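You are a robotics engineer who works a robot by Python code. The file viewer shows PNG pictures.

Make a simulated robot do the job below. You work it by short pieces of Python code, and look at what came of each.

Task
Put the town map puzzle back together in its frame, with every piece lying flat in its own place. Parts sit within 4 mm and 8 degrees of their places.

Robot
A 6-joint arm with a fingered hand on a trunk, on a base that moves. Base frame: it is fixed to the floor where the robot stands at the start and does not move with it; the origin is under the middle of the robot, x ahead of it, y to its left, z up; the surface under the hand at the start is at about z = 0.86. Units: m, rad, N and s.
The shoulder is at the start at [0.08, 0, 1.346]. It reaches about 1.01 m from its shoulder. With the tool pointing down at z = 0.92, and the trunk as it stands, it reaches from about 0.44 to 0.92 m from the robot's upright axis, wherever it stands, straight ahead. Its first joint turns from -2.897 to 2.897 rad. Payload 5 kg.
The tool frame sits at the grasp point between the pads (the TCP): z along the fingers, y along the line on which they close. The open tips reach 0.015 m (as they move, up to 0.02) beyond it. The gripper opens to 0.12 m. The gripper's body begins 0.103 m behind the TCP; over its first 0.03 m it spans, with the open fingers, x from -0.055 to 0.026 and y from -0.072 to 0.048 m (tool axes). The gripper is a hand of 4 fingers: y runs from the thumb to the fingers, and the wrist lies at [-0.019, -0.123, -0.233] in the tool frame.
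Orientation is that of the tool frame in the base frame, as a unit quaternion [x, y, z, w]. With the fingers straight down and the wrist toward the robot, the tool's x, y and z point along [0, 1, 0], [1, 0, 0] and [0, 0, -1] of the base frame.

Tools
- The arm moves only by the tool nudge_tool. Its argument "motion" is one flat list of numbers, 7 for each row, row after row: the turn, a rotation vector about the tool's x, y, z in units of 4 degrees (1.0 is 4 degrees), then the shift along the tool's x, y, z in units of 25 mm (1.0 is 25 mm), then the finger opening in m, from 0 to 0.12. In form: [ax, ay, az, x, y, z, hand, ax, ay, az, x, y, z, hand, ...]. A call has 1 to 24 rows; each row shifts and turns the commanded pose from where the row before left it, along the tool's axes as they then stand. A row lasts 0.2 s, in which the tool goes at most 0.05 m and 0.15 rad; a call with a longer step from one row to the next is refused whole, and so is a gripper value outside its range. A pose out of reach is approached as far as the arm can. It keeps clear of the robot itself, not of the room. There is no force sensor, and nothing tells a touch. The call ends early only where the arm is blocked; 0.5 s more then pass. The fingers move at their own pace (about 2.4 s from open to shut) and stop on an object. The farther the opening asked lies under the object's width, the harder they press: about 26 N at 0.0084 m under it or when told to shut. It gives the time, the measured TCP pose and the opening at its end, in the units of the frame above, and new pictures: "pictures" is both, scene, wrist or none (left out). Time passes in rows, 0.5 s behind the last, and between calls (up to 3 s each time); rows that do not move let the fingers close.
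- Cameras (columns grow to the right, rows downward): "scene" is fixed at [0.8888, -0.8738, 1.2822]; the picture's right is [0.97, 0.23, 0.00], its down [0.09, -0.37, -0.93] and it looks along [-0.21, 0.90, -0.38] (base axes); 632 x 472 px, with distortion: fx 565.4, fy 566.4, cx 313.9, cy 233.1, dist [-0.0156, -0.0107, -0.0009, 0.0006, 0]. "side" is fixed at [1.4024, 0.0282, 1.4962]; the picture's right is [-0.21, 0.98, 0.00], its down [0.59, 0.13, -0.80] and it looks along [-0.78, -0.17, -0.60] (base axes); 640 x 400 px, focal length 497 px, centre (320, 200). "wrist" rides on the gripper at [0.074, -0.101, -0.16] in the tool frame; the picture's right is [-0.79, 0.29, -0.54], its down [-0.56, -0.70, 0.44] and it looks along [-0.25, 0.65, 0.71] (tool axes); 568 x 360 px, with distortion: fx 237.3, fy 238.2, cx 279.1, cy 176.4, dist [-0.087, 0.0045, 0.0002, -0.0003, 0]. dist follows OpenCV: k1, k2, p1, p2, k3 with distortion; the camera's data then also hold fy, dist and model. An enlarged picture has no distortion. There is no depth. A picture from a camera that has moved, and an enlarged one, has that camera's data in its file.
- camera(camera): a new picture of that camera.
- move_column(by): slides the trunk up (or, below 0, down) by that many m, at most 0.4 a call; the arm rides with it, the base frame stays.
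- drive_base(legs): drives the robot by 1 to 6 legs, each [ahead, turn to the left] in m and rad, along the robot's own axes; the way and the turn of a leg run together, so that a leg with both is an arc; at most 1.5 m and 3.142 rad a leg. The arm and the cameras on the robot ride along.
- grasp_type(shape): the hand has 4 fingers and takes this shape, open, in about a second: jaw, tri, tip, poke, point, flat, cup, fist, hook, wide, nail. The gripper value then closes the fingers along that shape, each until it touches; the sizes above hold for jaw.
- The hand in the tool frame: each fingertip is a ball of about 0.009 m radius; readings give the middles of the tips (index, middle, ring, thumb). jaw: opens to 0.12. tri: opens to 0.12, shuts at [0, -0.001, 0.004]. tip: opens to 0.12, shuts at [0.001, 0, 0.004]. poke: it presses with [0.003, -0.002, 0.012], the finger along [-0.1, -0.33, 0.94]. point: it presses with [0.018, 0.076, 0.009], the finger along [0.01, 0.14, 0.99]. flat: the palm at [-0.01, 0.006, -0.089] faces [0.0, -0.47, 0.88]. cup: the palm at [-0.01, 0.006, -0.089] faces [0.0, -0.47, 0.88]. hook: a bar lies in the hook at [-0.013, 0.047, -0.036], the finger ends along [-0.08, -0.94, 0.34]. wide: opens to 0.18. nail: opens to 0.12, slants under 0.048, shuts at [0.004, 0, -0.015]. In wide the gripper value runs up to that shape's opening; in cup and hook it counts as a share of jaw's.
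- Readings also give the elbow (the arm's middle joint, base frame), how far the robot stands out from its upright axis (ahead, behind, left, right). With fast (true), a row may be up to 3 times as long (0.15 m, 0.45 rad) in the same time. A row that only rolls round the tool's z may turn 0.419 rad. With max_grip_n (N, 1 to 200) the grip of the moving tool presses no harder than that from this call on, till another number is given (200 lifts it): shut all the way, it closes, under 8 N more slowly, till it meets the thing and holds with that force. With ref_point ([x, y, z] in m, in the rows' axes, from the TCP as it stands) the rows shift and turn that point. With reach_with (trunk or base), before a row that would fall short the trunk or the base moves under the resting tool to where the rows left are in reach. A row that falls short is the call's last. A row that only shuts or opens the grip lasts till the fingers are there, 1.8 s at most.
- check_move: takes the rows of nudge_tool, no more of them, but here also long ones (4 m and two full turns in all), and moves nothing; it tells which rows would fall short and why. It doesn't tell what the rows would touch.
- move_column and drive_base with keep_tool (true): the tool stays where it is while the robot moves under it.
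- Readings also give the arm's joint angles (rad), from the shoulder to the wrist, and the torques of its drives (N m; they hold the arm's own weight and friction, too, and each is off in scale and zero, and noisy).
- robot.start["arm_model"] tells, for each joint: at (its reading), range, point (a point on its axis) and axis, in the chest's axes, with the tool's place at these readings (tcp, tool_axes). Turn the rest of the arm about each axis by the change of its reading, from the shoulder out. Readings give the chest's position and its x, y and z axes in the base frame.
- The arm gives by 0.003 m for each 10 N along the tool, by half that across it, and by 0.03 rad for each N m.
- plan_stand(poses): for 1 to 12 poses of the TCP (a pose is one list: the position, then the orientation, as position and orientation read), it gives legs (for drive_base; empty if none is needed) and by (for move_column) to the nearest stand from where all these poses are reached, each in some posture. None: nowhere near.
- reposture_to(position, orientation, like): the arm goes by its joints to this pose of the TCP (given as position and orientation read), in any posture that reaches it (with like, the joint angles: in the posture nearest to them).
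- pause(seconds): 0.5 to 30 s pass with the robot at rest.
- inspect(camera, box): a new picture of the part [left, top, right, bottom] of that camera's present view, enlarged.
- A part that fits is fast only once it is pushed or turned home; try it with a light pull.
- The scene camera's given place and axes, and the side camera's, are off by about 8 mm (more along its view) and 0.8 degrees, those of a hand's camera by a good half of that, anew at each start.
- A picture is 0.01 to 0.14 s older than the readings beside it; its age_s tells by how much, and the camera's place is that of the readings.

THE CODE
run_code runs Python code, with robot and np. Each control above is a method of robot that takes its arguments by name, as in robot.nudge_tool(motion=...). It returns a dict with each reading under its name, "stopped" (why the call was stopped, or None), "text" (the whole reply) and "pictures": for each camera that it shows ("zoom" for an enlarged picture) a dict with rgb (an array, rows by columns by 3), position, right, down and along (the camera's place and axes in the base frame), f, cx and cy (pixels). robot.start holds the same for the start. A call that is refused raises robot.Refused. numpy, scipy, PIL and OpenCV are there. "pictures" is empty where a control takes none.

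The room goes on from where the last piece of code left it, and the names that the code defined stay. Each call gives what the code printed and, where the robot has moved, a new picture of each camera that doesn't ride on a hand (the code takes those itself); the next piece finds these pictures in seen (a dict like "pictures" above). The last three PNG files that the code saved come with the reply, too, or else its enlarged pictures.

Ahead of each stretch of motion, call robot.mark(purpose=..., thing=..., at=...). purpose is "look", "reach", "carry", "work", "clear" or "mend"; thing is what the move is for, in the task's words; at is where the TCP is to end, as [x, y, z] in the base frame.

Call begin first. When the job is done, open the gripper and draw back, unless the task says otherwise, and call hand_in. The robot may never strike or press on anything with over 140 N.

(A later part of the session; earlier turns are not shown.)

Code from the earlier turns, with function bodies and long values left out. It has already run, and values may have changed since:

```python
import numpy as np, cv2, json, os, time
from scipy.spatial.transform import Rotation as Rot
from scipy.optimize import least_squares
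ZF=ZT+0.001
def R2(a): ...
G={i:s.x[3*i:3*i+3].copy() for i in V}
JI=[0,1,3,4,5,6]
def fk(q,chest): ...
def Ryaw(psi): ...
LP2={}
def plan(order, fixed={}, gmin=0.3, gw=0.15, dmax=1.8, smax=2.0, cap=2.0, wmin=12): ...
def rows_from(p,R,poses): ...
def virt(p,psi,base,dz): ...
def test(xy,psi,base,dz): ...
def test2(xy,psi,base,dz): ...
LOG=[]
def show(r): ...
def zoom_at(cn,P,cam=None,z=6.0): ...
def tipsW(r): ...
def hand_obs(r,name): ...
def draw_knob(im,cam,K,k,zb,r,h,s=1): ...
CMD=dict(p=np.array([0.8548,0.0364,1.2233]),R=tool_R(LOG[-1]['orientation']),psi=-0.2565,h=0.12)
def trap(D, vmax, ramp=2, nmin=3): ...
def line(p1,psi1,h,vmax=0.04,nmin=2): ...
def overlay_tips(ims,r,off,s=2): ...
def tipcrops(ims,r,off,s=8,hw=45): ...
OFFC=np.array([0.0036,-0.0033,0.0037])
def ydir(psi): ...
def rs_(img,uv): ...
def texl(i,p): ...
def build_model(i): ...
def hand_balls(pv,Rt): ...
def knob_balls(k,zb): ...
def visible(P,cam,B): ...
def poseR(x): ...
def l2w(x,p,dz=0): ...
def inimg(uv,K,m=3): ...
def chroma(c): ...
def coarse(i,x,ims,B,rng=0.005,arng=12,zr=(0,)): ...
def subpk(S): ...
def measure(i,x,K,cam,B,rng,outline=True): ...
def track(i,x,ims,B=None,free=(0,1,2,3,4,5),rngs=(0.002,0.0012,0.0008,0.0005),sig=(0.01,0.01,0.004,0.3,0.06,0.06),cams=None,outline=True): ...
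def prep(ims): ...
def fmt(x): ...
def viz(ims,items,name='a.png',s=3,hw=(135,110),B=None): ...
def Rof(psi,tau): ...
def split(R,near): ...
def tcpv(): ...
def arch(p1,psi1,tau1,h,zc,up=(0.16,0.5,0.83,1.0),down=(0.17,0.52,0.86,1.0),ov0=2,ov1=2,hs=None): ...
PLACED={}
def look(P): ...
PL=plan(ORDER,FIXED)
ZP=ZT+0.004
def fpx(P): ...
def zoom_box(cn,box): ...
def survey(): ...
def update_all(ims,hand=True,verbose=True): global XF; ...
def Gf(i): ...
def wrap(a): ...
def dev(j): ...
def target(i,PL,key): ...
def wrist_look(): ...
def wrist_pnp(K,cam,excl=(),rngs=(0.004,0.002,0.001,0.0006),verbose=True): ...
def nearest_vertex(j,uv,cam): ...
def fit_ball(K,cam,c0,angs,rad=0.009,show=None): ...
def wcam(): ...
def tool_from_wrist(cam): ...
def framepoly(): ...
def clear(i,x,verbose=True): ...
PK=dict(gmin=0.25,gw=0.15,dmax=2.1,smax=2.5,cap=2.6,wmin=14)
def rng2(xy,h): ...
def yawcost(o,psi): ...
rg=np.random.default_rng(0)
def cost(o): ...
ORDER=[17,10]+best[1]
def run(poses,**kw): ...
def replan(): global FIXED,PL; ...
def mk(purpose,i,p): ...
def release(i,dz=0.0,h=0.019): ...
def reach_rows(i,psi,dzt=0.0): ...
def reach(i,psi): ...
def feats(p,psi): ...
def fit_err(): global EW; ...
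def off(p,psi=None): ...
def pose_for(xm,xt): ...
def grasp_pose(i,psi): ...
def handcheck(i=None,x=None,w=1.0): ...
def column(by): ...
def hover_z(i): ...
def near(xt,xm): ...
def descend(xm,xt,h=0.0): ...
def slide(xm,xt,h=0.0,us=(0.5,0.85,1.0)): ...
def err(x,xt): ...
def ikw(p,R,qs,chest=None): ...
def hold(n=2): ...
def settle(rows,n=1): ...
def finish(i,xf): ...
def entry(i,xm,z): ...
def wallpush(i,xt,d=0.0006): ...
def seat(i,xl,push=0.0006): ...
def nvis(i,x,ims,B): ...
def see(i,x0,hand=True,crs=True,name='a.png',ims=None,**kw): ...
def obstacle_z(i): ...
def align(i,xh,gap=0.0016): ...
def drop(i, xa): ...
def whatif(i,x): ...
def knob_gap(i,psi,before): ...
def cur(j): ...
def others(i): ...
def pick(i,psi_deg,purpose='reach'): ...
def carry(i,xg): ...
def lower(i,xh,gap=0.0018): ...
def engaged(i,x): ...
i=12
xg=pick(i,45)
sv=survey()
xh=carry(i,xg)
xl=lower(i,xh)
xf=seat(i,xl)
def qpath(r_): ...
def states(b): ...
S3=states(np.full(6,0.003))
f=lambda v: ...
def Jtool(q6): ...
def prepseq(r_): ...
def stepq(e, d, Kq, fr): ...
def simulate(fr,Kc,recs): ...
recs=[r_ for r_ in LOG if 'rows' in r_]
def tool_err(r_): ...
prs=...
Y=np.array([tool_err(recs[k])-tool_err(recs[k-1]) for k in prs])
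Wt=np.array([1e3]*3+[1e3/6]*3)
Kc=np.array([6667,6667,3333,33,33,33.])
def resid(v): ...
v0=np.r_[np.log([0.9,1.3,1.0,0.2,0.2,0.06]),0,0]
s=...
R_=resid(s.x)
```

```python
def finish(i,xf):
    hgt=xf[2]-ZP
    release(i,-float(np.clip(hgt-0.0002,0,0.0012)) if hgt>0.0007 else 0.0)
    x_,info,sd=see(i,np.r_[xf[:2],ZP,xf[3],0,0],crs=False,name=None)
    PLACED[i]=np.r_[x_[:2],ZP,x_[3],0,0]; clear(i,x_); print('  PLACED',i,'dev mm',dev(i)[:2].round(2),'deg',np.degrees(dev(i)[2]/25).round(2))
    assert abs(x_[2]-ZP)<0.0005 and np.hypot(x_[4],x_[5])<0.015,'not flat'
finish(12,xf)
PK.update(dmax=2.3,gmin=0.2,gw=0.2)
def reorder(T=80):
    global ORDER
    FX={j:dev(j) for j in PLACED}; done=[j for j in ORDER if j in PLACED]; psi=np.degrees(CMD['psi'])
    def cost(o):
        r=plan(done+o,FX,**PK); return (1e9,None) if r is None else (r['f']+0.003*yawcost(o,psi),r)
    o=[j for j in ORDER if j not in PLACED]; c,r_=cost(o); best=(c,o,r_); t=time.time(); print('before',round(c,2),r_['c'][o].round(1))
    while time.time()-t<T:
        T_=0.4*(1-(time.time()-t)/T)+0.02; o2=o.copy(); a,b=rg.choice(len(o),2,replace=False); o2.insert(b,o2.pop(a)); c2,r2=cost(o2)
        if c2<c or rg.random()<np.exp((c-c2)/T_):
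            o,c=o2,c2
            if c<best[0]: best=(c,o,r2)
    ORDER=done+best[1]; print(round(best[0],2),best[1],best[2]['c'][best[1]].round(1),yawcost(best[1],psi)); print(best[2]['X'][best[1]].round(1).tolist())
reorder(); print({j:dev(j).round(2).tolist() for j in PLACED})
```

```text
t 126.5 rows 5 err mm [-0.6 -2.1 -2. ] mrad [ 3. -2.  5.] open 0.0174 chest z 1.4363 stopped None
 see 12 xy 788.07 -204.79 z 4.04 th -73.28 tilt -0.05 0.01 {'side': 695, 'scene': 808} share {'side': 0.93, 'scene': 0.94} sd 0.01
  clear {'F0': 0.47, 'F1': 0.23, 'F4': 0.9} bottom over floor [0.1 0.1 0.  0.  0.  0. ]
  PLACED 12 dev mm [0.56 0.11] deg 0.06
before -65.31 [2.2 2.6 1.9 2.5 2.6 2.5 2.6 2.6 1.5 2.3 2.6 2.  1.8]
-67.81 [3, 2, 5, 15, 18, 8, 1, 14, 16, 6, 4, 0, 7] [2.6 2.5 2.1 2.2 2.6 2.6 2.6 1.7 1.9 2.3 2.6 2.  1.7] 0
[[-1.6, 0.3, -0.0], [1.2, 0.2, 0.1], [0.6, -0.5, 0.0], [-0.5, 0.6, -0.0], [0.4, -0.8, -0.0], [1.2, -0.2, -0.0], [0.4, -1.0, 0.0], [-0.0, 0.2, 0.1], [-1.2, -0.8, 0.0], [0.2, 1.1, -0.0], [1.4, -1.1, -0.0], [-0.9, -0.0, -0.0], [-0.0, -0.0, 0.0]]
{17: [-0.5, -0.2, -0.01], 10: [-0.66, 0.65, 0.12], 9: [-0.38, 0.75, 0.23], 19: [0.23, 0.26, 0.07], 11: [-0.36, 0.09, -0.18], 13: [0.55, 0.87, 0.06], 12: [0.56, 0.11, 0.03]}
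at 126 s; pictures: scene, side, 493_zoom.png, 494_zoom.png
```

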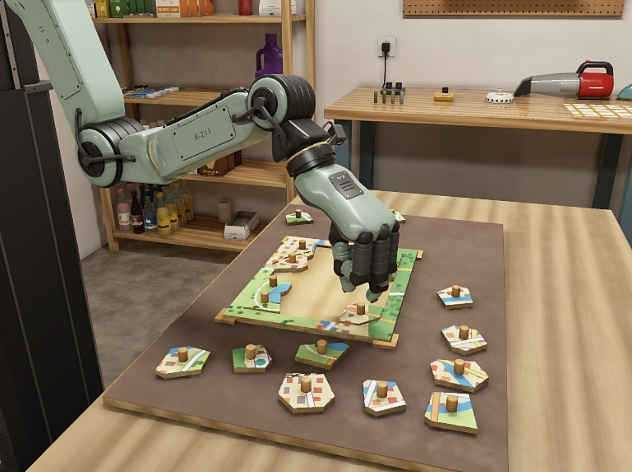

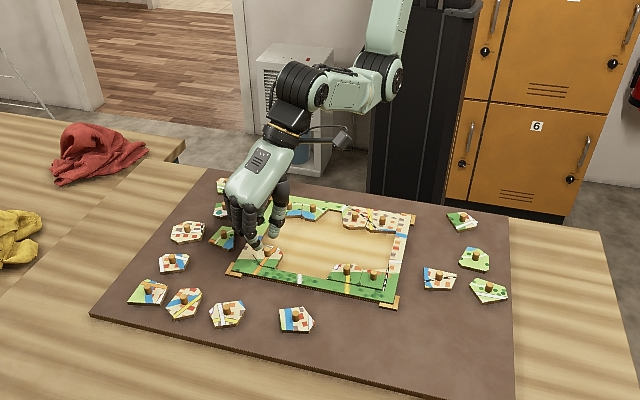

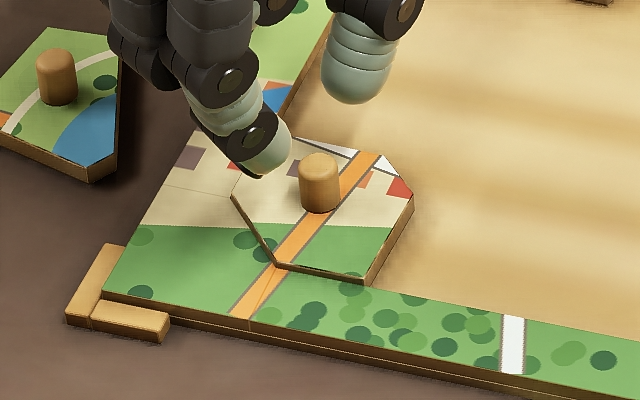

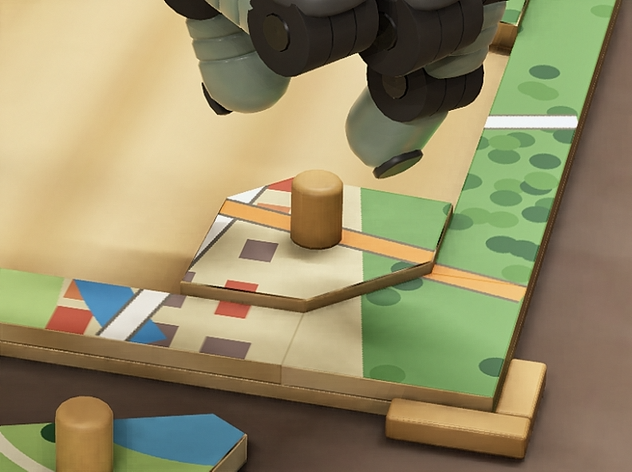

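```python
BIAS=np.array([0.0006,0.0003,0,0,0,0])
def lower(i,xh,gap=0.0016):
    xt=entry(i,xh,ZP+gap); run(settle(descend(xh,xt+BIAS)))
    xl,info,_=see(i,xt,crs=False,name='c.png'); err(xl,xt); clear(i,xl); assert info['ok'][2]>0.5; return xl
def align(i,xh,gap=0.0016,bias=0.0):
    xt=entry(i,xh,obstacle_z(i)+gap); run(settle(slide(xh,xt+BIAS*bias,us=(0.4,0.8,1.0))))
    xa,info,_=see(i,xt,crs=False,name='c.png'); err(xa,xt); c=clear(i,xa); assert info['ok'][2]>0.5
    return xa,min(list(c.values())+[5])
def drop(i,xa):
    dz=ZP+0.0014-xa[2]; p0=CMD['p']
    run(settle([(p0+[0,0,dz*u],CMD['psi'],CMD['tau'],0.0) for u in (0.15,0.42,0.72,0.93,1.0)]))
    xt=xa.copy(); xt[2]+=dz; xl,info,_=see(i,xt,crs=False,name='c.png'); err(xl,xt); clear(i,xl); assert info['ok'][2]>0.5
    return xl
def engaged(i,x):
    c=clear(i,x,False); top=l2w(x,LP2[i],-0.007)[:,2].max()
    return min(list(c.values())+[5])>-0.15 and top<ZF+0.0 or top<ZF-0.0008
STATE={}
def put(i,xh):
    c=PL['c'][i]; cm=min(list(clear(i,xh,False).values())+[5])
    if c>=2.45: xl=lower(i,xh)
    else:
        xa=xh; n=0
        while cm<min(1.35,c-0.5) or np.hypot(xa[4],xa[5])>0.025 or (n==0 and cm<c-0.45):
            assert n<3; xa,cm=align(i,xa,bias=0.6 if n==0 else 0); n+=1
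        xl=drop(i,xa)
    STATE['x']=xl; handcheck(i,xl,0); assert engaged(i,xl),'not in'
    x0=target(i,PL,'X'); xf=xl
    for n in range(2):
        d=np.linalg.norm((xf-x0)[:2])
        if d<0.0004 and abs(wrap(xf[3]-x0[3]))<0.012 and xf[2]<ZP+0.002: break
        if n==1:
            cmin,loss=whatif(i,xf); todo=[j for j in ORDER if j not in PLACED and j!=i]
            if not todo or (cmin>PL['c'][todo].min()-0.2 and loss<0.9): break
        xf=seat(i,xf,push=0.0005); STATE['x']=xf
    return xf
def cycle(i,psi):
    xg=pick(i,psi); sv=survey(); update_all(sv); replan(); xh=carry(i,xg); STATE['x']=xh
    xf=put(i,xh); finish(i,xf)
cycle(3,-45)
```

```text
t 128.6 rows 10 err mm [-2.2 -2.  -1.1] mrad [4. 2. 3.] open 0.0195 chest z 1.4363 stopped None
  hand off model (mm) [-1.59 -0.86 -1.68] raw [-0.11  0.74 -3.49] mrad [-0.5  2.8  6.1] 
  to go [ 1.58  0.85 -2.82]
  t 130.6 rows 4 err mm [-1.4 -0.7 -2.2] mrad [6. 0. 3.] open 0.0039 chest z 1.4364 stopped None
 see 3 xy 754.95 -300.12 z 0.06 th 1.80 tilt -0.11 0.04 {'side': 315, 'scene': 374} share {'side': 0.89, 'scene': 0.81} sd 0.02
  shifted [-0.46  0.61] tips [0.0019, 0.0114, 0.0064] [-0.0003, -0.0142, 0.0041]
  hand off model (mm) [-1.18 -0.18 -1.25] raw [ 0.29  1.41 -3.06] mrad [-0.5  2.7  6.4] in tool [ 0.72  0.37 16.27] [46.44 -0.13  0.03]
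frame [-0.04  0.08] -0.002 {'side': (2229, 2229, 0.07), 'scene': (1447, 1403, 0.2)}
plan clear {3: 2.6, 2: 2.5, 5: 2.1, 15: 2.2, 18: 2.6, 8: 2.6, 1: 2.6, 14: 1.7, 16: 1.9, 6: 2.3, 4: 2.6, 0: 2.0, 7: 1.7}
  t 134.7 rows 20 err mm [ 0.4 -0.8 -1.5] mrad [ 4.  0. -7.] open 0.0035 chest z 1.4363 stopped None
 see 3 xy 692.39 -193.90 z 15.25 th 86.71 tilt -0.48 0.32 {'side': 328, 'scene': 277} share {'side': 0.81, 'scene': 0.7} sd 0.03
  ERR xyz [-0.57  0.99  0.25] deg [-0.33 -0.48  0.32]
  clear {'F4': 3.5, 17: 3.97, 9: 1.58} bottom over floor [11.  11.1 11.2 11.6 11.4]
  hand off model (mm) [-0.62 -0.19 -1.17] raw [-0.79  0.21 -2.91] mrad [ 1.1 -6.  -2.2] in tool [ 0.65  0.34 16.1 ] [46.6   0.81 -0.09]
  t 136.4 rows 8 err mm [-0.8 -1.6 -0.5] mrad [ 2. -1. -2.] open 0.0035 chest z 1.4363 stopped None
 see 3 xy 693.05 -195.72 z 5.82 th 87.23 tilt -0.13 -0.00 {'side': 330, 'scene': 278} share {'side': 0.88, 'scene': 0.71} sd 0.03
  ERR xyz [ 0.09 -0.83  0.22] deg [ 0.19 -0.13 -0.  ]
  clear {'F4': 1.83, 17: 4.2, 9: 3.21} bottom over floor [1.8 1.8 1.8 1.9 1.9]
  hand off model (mm) [-0.9  -1.08 -0.49] raw [-1.07 -0.7  -2.24] mrad [ 0.2 -3.9  0.9] in tool [ 0.61  0.05 16.56] [46.62  0.76 -0.22]
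  t 137.3 rows 4 err mm [ 0.3 -1.8 -1.1] mrad [-1. -1.  1.] open 0.0035 chest z 1.4364 stopped None
 see 3 xy 689.29 -196.68 z 4.23 th 87.15 tilt -0.12 -0.19 {'side': 344, 'scene': 281} share {'side': 0.87, 'scene': 0.69} sd 0.03
  ERR xyz [ 0.33 -0.35  0.23] deg [ 0.11 -0.12 -0.19]
  clear {'F4': 0.68, 17: 0.39, 9: 0.9} bottom over floor [0.3 0.1 0.1 0.3 0.3]
  whatif cmin 1.72 (plan 1.72) loss 0.21
  t 139.4 rows 4 err mm [-1.1 -2.1 -0.3] mrad [0. 0. 1.] open 0.0174 chest z 1.4363 stopped None
 see 3 xy 689.23 -196.68 z 4.07 th 87.08 tilt -0.06 -0.01 {'side': 510, 'scene': 572} share {'side': 0.9, 'scene': 0.91} sd 0.02
  clear {'F4': 0.69, 17: 0.35, 9: 0.84} bottom over floor [0.1 0.  0.  0.1 0.1]
  PLACED 3 dev mm [-1.31 -0.01] deg 0.03
at 139 s; pictures: scene, side, b.png, c.png, a.png
```

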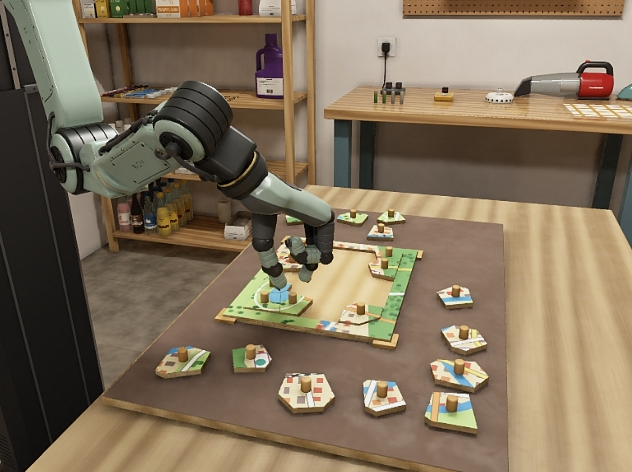

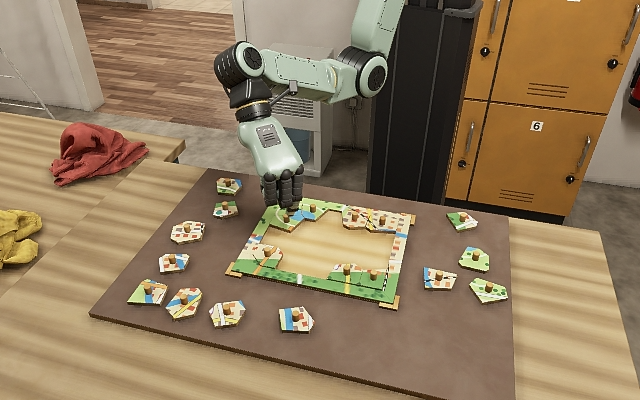

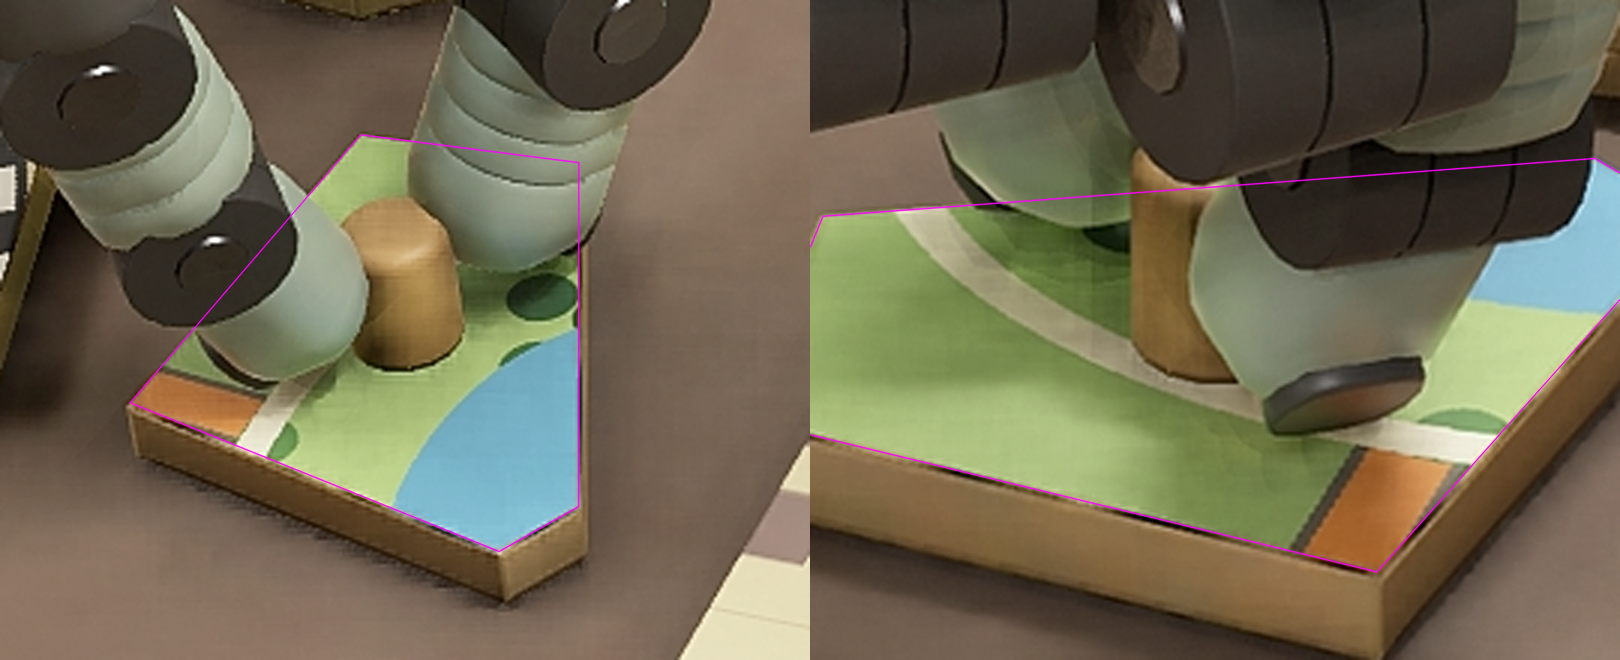

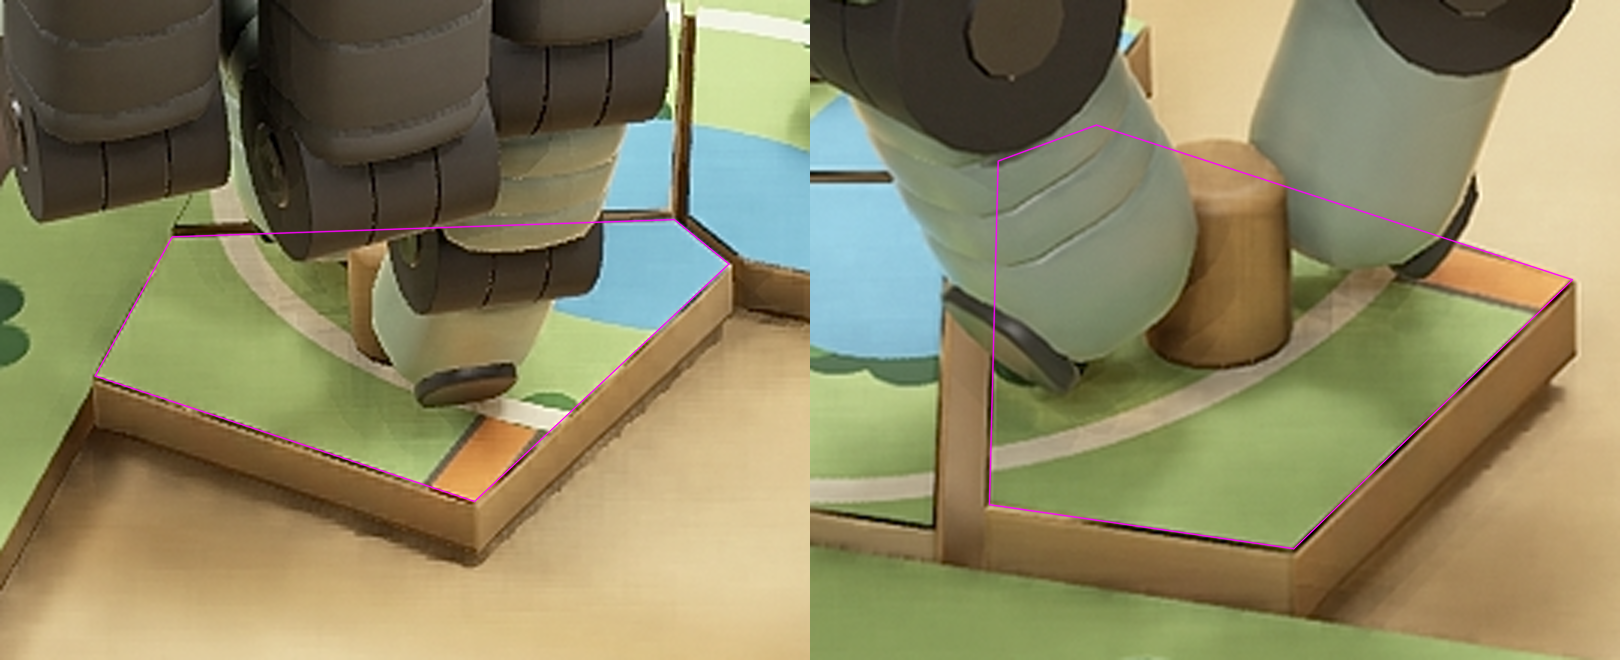

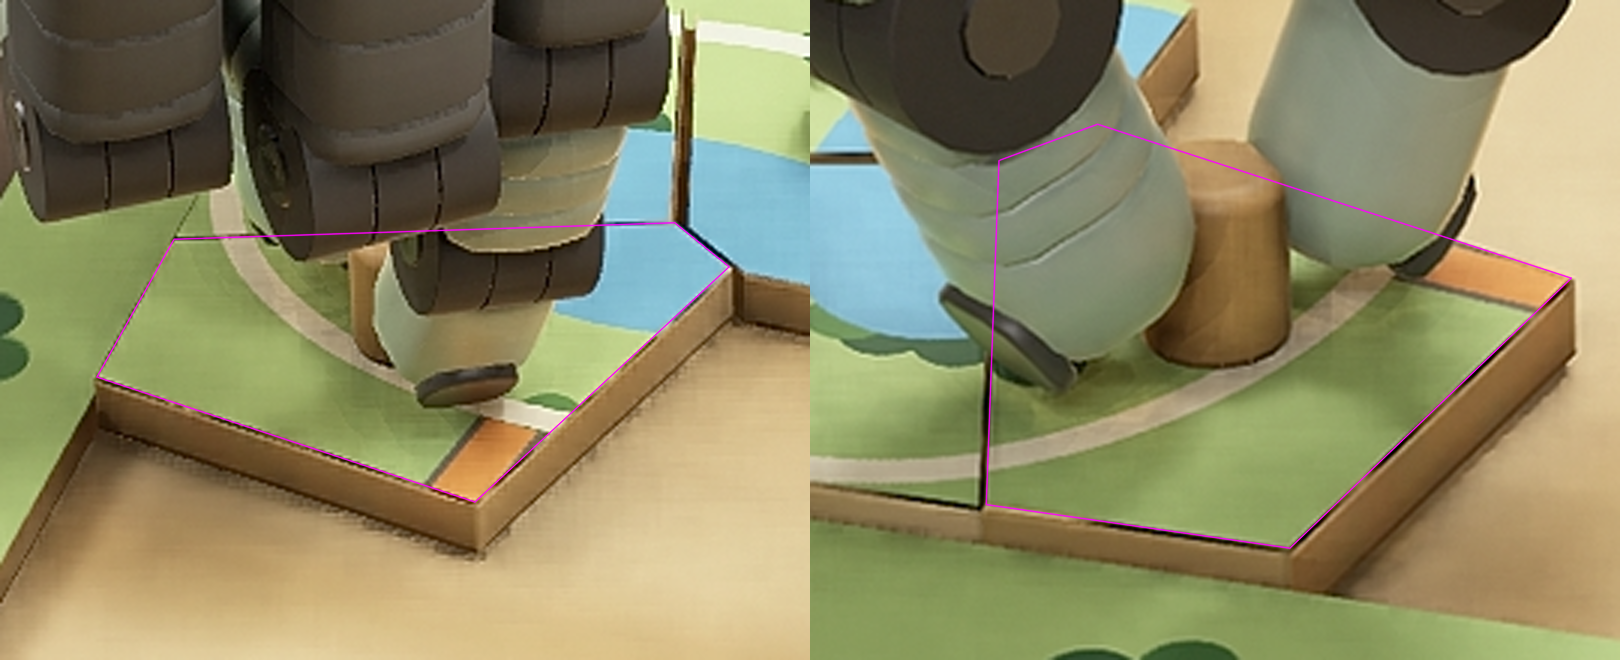

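```python
cycle(2,15)
```

```text
t 142.1 rows 13 err mm [-0.9 -1.3 -1.3] mrad [3. 0. 2.] open 0.0196 chest z 1.4363 stopped None
  hand off model (mm) [-0.19  0.11 -0.6 ] raw [-0.93  0.39 -3.42] mrad [-7.6 -3.5  4. ] 
  to go [ 0.2  -0.11 -3.9 ]
  t 144.1 rows 4 err mm [-1.8 -1.2 -1.6] mrad [3. 0. 2.] open 0.0061 chest z 1.4363 stopped None
 see 2 xy 753.58 -374.99 z 0.48 th 2.57 tilt -0.47 0.86 {'side': 1099, 'scene': 600} share {'side': 0.98, 'scene': 0.86} sd 0.01
  shifted [-0.22  0.1 ] tips [0.0021, 0.0131, 0.0054] [0.0009, -0.0142, 0.0042]
  hand off model (mm) [-0.29 -0.02 -0.01] raw [-1.03  0.26 -2.83] mrad [-11.1  -1.9   3.8] in tool [ 1.41  0.79 15.99] [-12.65   0.89   0.42]
frame [-0.05  0.08] -0.002 {'side': (2229, 2229, 0.07), 'scene': (1468, 1425, 0.18)}
plan clear {2: 2.5, 5: 1.9, 15: 2.2, 18: 2.6, 8: 2.6, 1: 2.6, 14: 1.7, 16: 1.9, 6: 2.3, 4: 2.6, 0: 2.1, 7: 1.7}
  t 148.0 rows 18 err mm [-1.8 -2.  -0.3] mrad [ 5. -0. -1.] open 0.0043 chest z 1.4363 stopped None
 see 2 xy 752.32 -22.05 z 13.76 th -15.95 tilt 0.37 0.45 {'side': 1038, 'scene': 671} share {'side': 0.95, 'scene': 0.87} sd 0.02
  ERR xyz [-0.31 -0.56 -1.24] deg [-1.29  0.37  0.45]
  clear {'F2': 2.71, 13: 2.25} bottom over floor [ 9.7  9.4  9.4  9.8 10.1 10. ]
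  hand off model (mm) [-0.71 -1.01 -0.49] raw [-0.77  0.1  -2.73] mrad [-1.2  3.4  2.6] in tool [ 1.77  0.92 16.76] [-13.88   1.22   0.2 ]
  t 149.7 rows 8 err mm [-1.3 -1.3  0.2] mrad [ 4.  1. -4.] open 0.0042 chest z 1.4363 stopped None
 see 2 xy 753.88 -20.36 z 6.86 th -14.96 tilt 0.01 -0.14 {'side': 1026, 'scene': 666} share {'side': 0.96, 'scene': 0.9} sd 0.02
  ERR xyz [1.25 1.13 1.26] deg [-0.31  0.01 -0.14]
  clear {'F2': 1.39, 19: 3.37, 13: 2.17} bottom over floor [2.8 2.9 2.9 2.9 2.8 2.8]
  hand off model (mm) [-0.12 -0.17  0.84] raw [-0.2   0.92 -1.39] mrad [-2.4  2.4 -2.9] in tool [ 1.77  0.97 16.84] [-13.87   1.14   0.28]
  t 150.6 rows 4 err mm [-2.1 -0.3 -0.4] mrad [ 4. -2. -2.] open 0.0042 chest z 1.4364 stopped None
 see 2 xy 755.69 -19.41 z 4.02 th -14.41 tilt -0.07 0.12 {'side': 1008, 'scene': 666} share {'side': 0.97, 'scene': 0.89} sd 0.02
  ERR xyz [-1.39  0.17  0.02] deg [ 0.25 -0.07  0.12]
  clear {'F2': 0.25, 19: 1.43, 13: 1.36} bottom over floor [ 0.1  0.  -0.  -0.1  0.   0.1]
  whatif cmin 1.10 (plan 1.71) loss 1.10
  t 151.5 rows 4 err mm [-1.4 -1.  -1.7] mrad [3. 0. 3.] open 0.0042 chest z 1.4363 stopped None
 see 2 xy 757.17 -19.60 z 4.08 th -14.75 tilt -0.02 0.14 {'side': 1004, 'scene': 685} share {'side': 0.95, 'scene': 0.9} sd 0.02
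  ERR xyz [ 0.09 -0.02  0.08] deg [-0.09 -0.02  0.14]
  clear {'F2': 0.47, 19: 0.1, 13: 0.13} bottom over floor [0.1 0.  0.  0.  0.1 0.2]
  t 153.8 rows 4 err mm [-1.7  0.2  0.1] mrad [ 4. -1.  3.] open 0.0185 chest z 1.4363 stopped None
 see 2 xy 757.20 -19.73 z 4.03 th -14.72 tilt -0.07 0.06 {'side': 1372, 'scene': 1175} share {'side': 0.97, 'scene': 0.93} sd 0.01
  clear {'F2': 0.59, 19: 0.12, 13: 0.03} bottom over floor [ 0.1  0.   0.  -0.   0.   0.1]
  PLACED 2 dev mm [1.29 0.09] deg 0.14
at 154 s; pictures: scene, side, b.png, c.png, a.png
```

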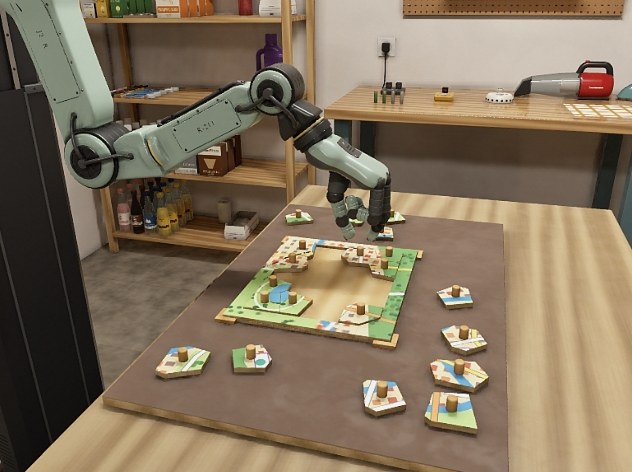

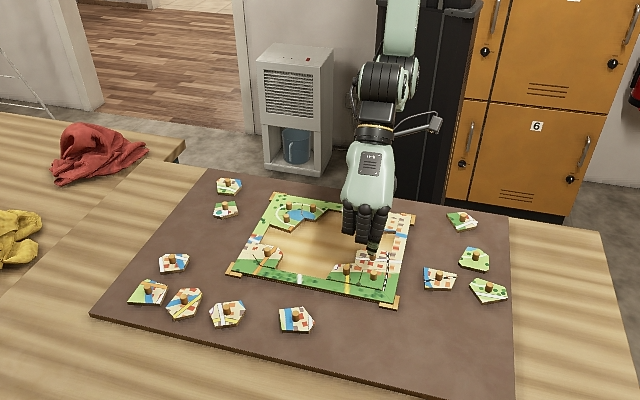

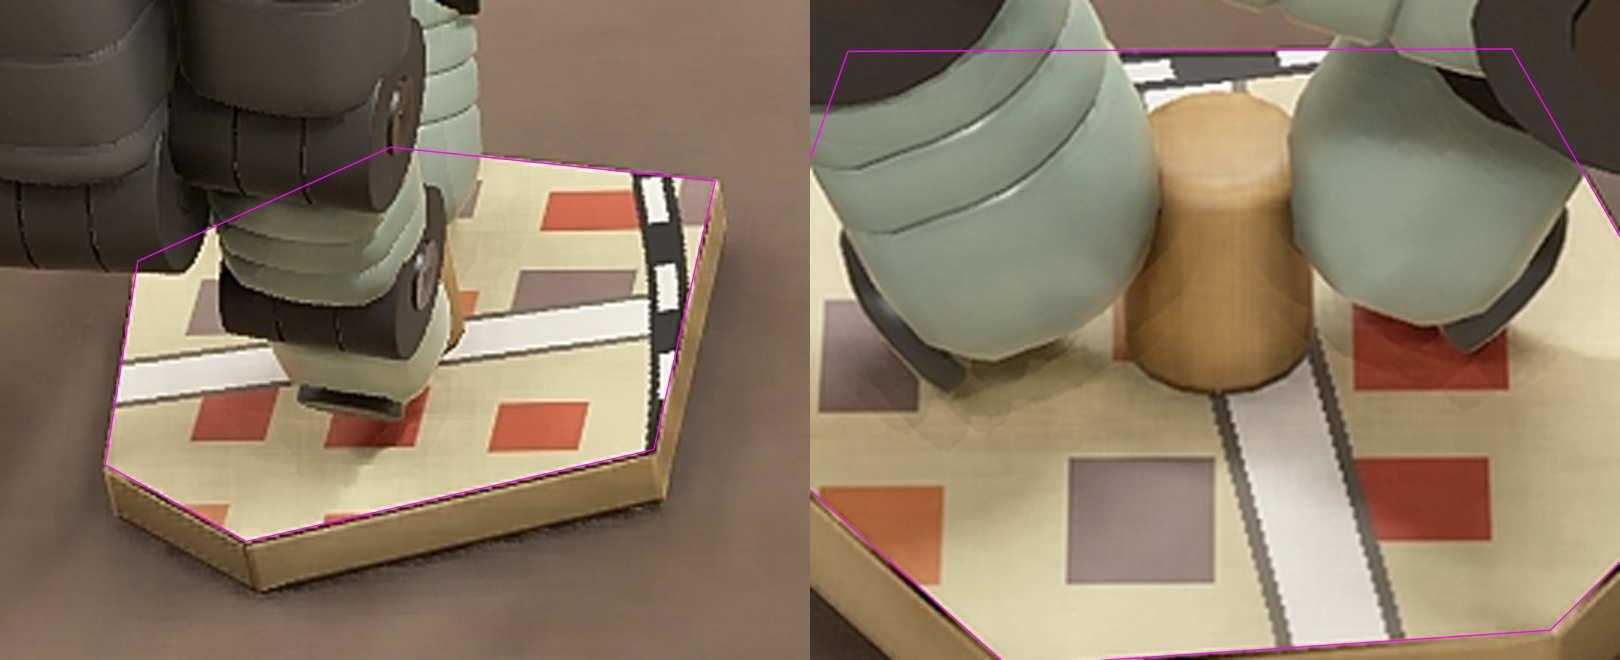

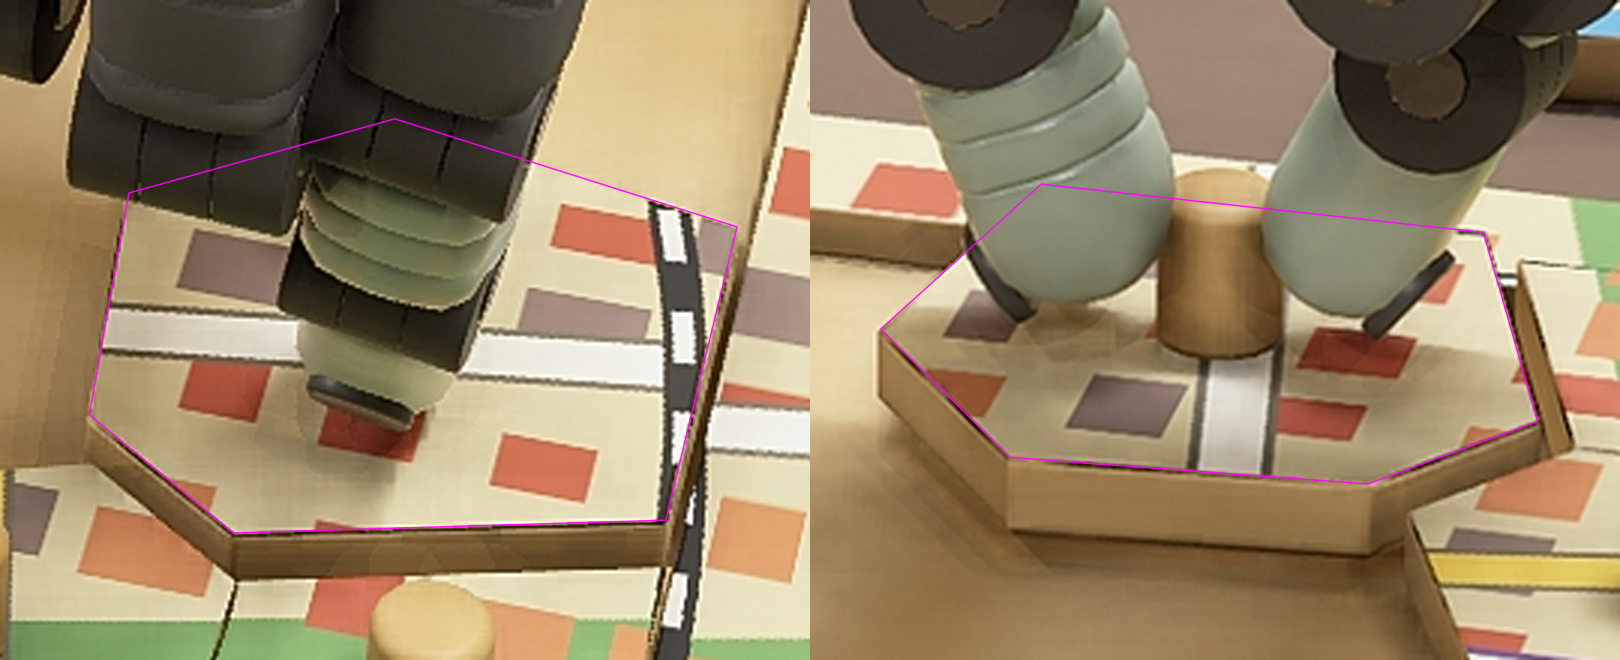

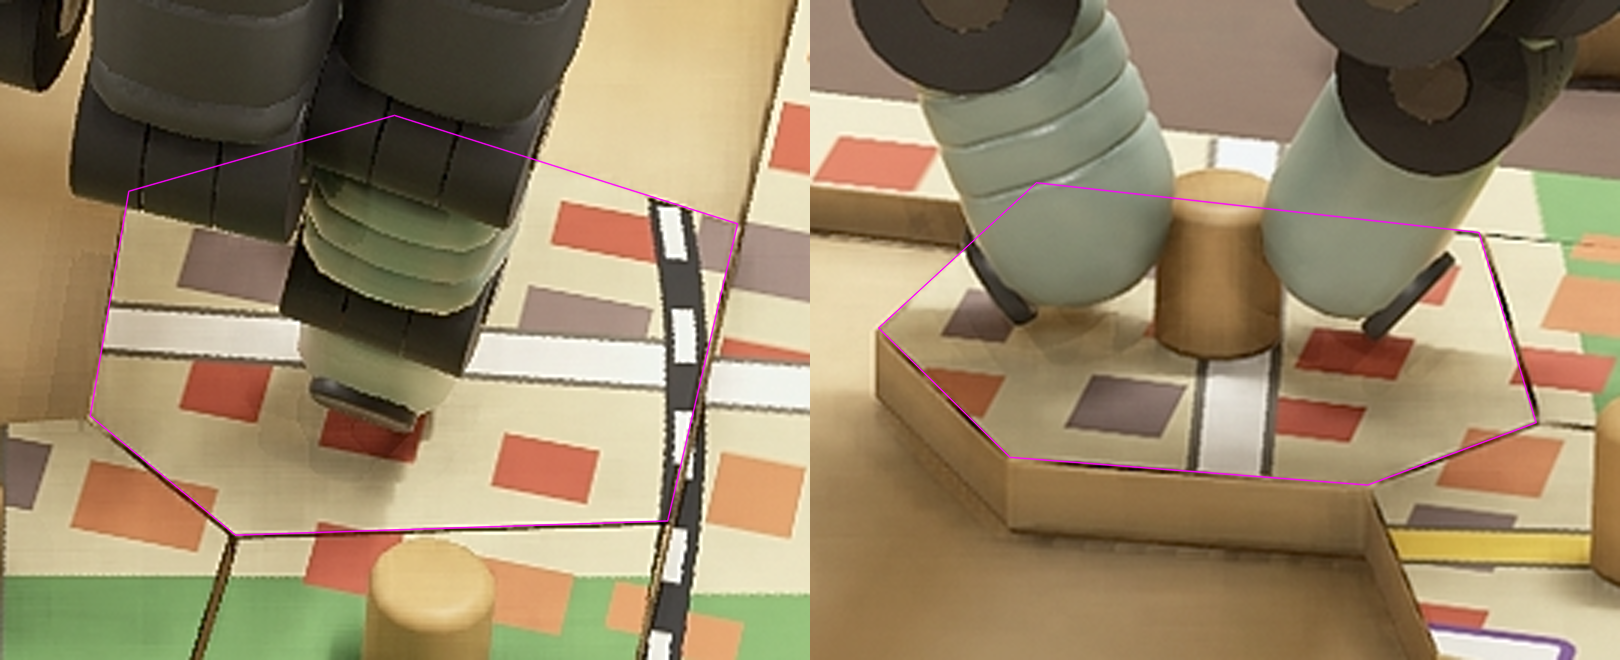

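```python
BIAS=np.array([0.0002,0.0001,0,0,0,0]); GZ=0.0156
def dry(i,psi_deg,extra=0):
    psi=np.radians(psi_deg); pg=grasp_pose(i,psi); D=G[i][2]+np.radians(extra); pp=np.r_[G[i][:2],ZP+GZ]+OFFC+[0,0,0.002]
    c=dict(CMD); zc=pg[2]+0.041
    seq=[((c['p']+pg)/2*[1,1,0]+[0,0,zc],(c['psi']+psi)/2),(pg+[0,0,0.03],psi),(pg-[0,0,0.002],psi),(pg+[0,0,0.03],psi)]
    for u in (0.1,0.3,0.5,0.7,0.85,0.97): seq.append((np.r_[pg[:2]+(pp-pg)[:2]*u,zc-(0.004 if u>0.9 else 0)],psi+D*u))
    seq+=[(np.r_[pp[:2],zc-0.013],psi+D),(pp+[0,0,0.011],psi+D),(pp+[0,0,0.011],psi+D+0.07*np.sign(D)),(pp,psi+D+0.07*np.sign(D)),(pp+[0,0,0.032],psi+D)]
    t=robot.check_move(motion=rows_from(CMD['p'],CMD['R'],[(p,Ryaw(a),0.02) for p,a in seq]))['text']
    return t.split('\nfingertips')[0][:200]
for ps in (-6,-2,2,6,10): print(ps,dry(5,ps))
for j,pss in ((15,(-70,-50)),(18,(-20,10)),(8,(30,38,46)),(1,(-100,-85,-70)),(14,(30,50)),(0,(15,25,35))):
    for ps in pss: print(j,ps,dry(j,ps))
```

```text
-6 every row is in reach
-2 every row is in reach
2 every row is in reach
6 every row is in reach
10 would fall short: row 3 (row 3: the arm is stretched; short by 0.012 m and 0.0 rad; another posture of the arm reaches the last pose; with reach_with the robot looks for a place from which the rows ar
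15 -70 every row is in reach
15 -50 every row is in reach
18 -20 every row is in reach
18 10 every row is in reach
8 30 every row is in reach
8 38 every row is in reach
8 46 every row is in reach
1 -100 every row is in reach
1 -85 every row is in reach
1 -70 every row is in reach
14 30 every row is in reach
14 50 every row is in reach
0 15 every row is in reach
0 25 every row is in reach
0 35 every row is in reach
at 154 s; pictures: scene, side
```

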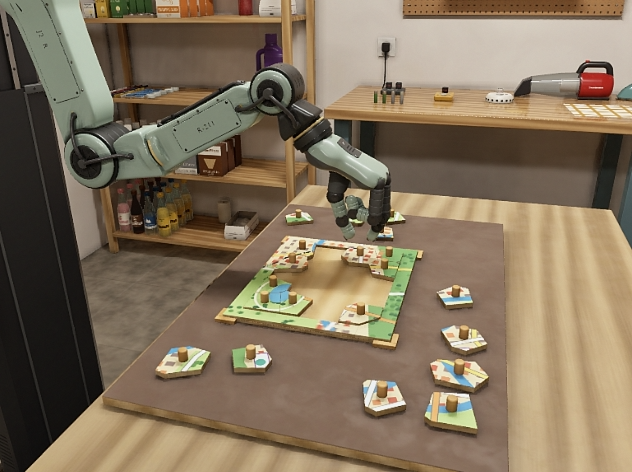

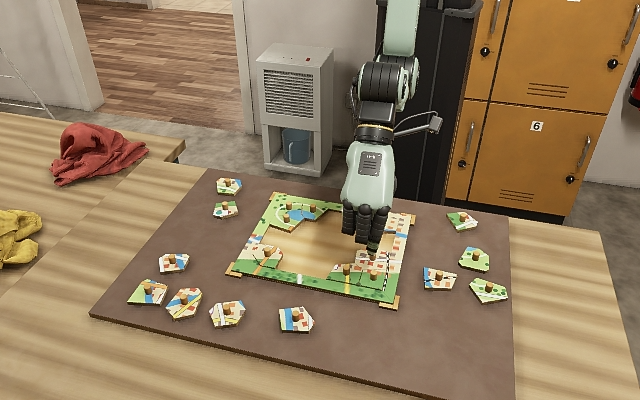

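```python
cycle(5,-3)
```

```text
t 157.4 rows 17 err mm [ 0.4 -1.8 -3.2] mrad [-0. -3.  3.] open 0.022 chest z 1.4363 stopped None
  hand off model (mm) [ 0.7  -0.42 -0.73] raw [-0.02 -0.42 -4.11] mrad [-7.1 -1.3  4.4] 
  to go [-0.7   0.42 -3.77]
  t 159.5 rows 4 err mm [ 0.6 -0.9 -1.1] mrad [-0. -3.  3.] open 0.009 chest z 1.4364 stopped None
 see 5 xy 911.18 -372.09 z 0.23 th 2.74 tilt -0.05 -0.45 {'side': 575, 'scene': 334} share {'side': 0.95, 'scene': 0.82} sd 0.02
  shifted [-1.51  0.12] tips [0.0022, 0.0103, 0.0061] [-0.0006, -0.0161, 0.0032]
  hand off model (mm) [1.07 0.5  0.11] raw [ 0.34  0.5  -3.27] mrad [-8.  -2.1  4.3] in tool [ 0.31 -1.21 16.21] [ 5.49 -0.31  0.42]
frame [-0.    0.09] -0.014 {'side': (2228, 2228, 0.06), 'scene': (1315, 1229, 0.21)}
  piece 19 moved [0.42 0.01] 0.07 {'side': (366, 347, 0.19), 'scene': (0, 0, None)}
  piece 13 moved [ 0.09 -0.75] 0.13 {'side': (700, 666, 0.11), 'scene': (0, 0, None)}
plan clear {5: 1.9, 15: 2.2, 18: 2.6, 8: 2.6, 1: 2.2, 14: 1.7, 16: 2.0, 6: 2.3, 4: 2.6, 0: 2.0, 7: 1.7}
  t 164.0 rows 22 err mm [-1.5 -0.1 -2.4] mrad [ 5.  5. -2.] open 0.0077 chest z 1.4363 stopped None
 see 5 xy 735.25 -204.28 z 12.28 th -103.63 tilt 1.65 -0.32 {'side': 691, 'scene': 588} share {'side': 0.95, 'scene': 0.92} sd 0.02
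  ERR xyz [-0.31  1.2  -2.72] deg [-1.68  1.65 -0.32]
  clear {'F4': 2.65, 12: 1.84, 3: 0.51} bottom over floor [8.9 7.5 7.7 8.8 9.1]
  hand off model (mm) [-0.82  0.03 -2.38] raw [ 1.31  0.69 -4.46] mrad [5.5 9.3 2.7] in tool [ 1.04 -1.35 16.44] [3.91 1.08 0.38]
  t 165.1 rows 4 err mm [-0.3 -0.8 -1.3] mrad [4. 4. 0.] open 0.0077 chest z 1.4363 stopped None
 see 5 xy 736.76 -206.37 z 13.63 th -101.85 tilt -0.04 -0.12 {'side': 673, 'scene': 594} share {'side': 0.94, 'scene': 0.93} sd 0.02
  ERR xyz [ 1.2  -0.89  1.03] deg [ 0.11 -0.04 -0.12]
  clear {'F4': 1.12, 12: 0.61, 3: 3.28} bottom over floor [9.6 9.6 9.7 9.7 9.6]
  t 166.2 rows 4 err mm [-1.8 -2.1 -2.7] mrad [4. 2. 2.] open 0.0077 chest z 1.4363 stopped None
 see 5 xy 735.84 -205.58 z 12.02 th -101.93 tilt 0.05 -0.17 {'side': 687, 'scene': 589} share {'side': 0.95, 'scene': 0.91} sd 0.02
  ERR xyz [ 0.29 -0.1  -0.58] deg [ 0.03  0.05 -0.17]
  clear {'F4': 1.91, 12: 1.6, 3: 2.23} bottom over floor [8.  7.9 8.1 8.1 8. ]
  t 167.5 rows 6 err mm [-2.7 -2.3 -1.8] mrad [4. 2. 2.] open 0.0077 chest z 1.4363 stopped None
 see 5 xy 735.32 -205.95 z 5.27 th -101.91 tilt -0.01 -0.11 {'side': 670, 'scene': 604} share {'side': 0.94, 'scene': 0.93} sd 0.02
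  ERR xyz [-0.52 -0.37 -0.13] deg [ 0.02 -0.06  0.06]
  clear {'F4': 1.49, 12: 2.1, 3: 1.8} bottom over floor [1.2 1.2 1.3 1.3 1.2]
  hand off model (mm) [-0.12 -1.46 -1.91] raw [ 1.98 -0.75 -4.01] mrad [3.7 6.4 3.5] in tool [ 1.12 -1.35 16.59] [4.   1.13 0.42]
  t 168.4 rows 4 err mm [-2.7 -1.7 -1.1] mrad [3. 0. 3.] open 0.0078 chest z 1.4363 stopped None
 see 5 xy 735.80 -207.43 z 5.99 th -101.90 tilt 1.31 0.13 {'side': 650, 'scene': 568} share {'side': 0.97, 'scene': 0.91} sd 0.02
  ERR xyz [-0.88 -0.19  1.99] deg [0.05 1.31 0.13]
  clear {'F4': 0.2, 12: 1.53, 3: 2.56} bottom over floor [2.6 1.6 1.4 2.3 2.7]
  whatif cmin 1.74 (plan 1.74) loss 0.06
  t 170.6 rows 5 err mm [-0.7 -0.5 -2. ] mrad [3. 0. 3.] open 0.0179 chest z 1.4363 stopped None
 see 5 xy 735.77 -207.31 z 4.01 th -101.88 tilt 0.01 0.00 {'side': 887, 'scene': 728} share {'side': 0.97, 'scene': 0.9} sd 0.01
  clear {'F4': 0.14, 12: 1.54, 3: 2.54} bottom over floor [0. 0. 0. 0. 0.]
  PLACED 5 dev mm [ 0.02 -0.61] deg 0.07
at 171 s; pictures: scene, side, b.png, c.png, a.png
```

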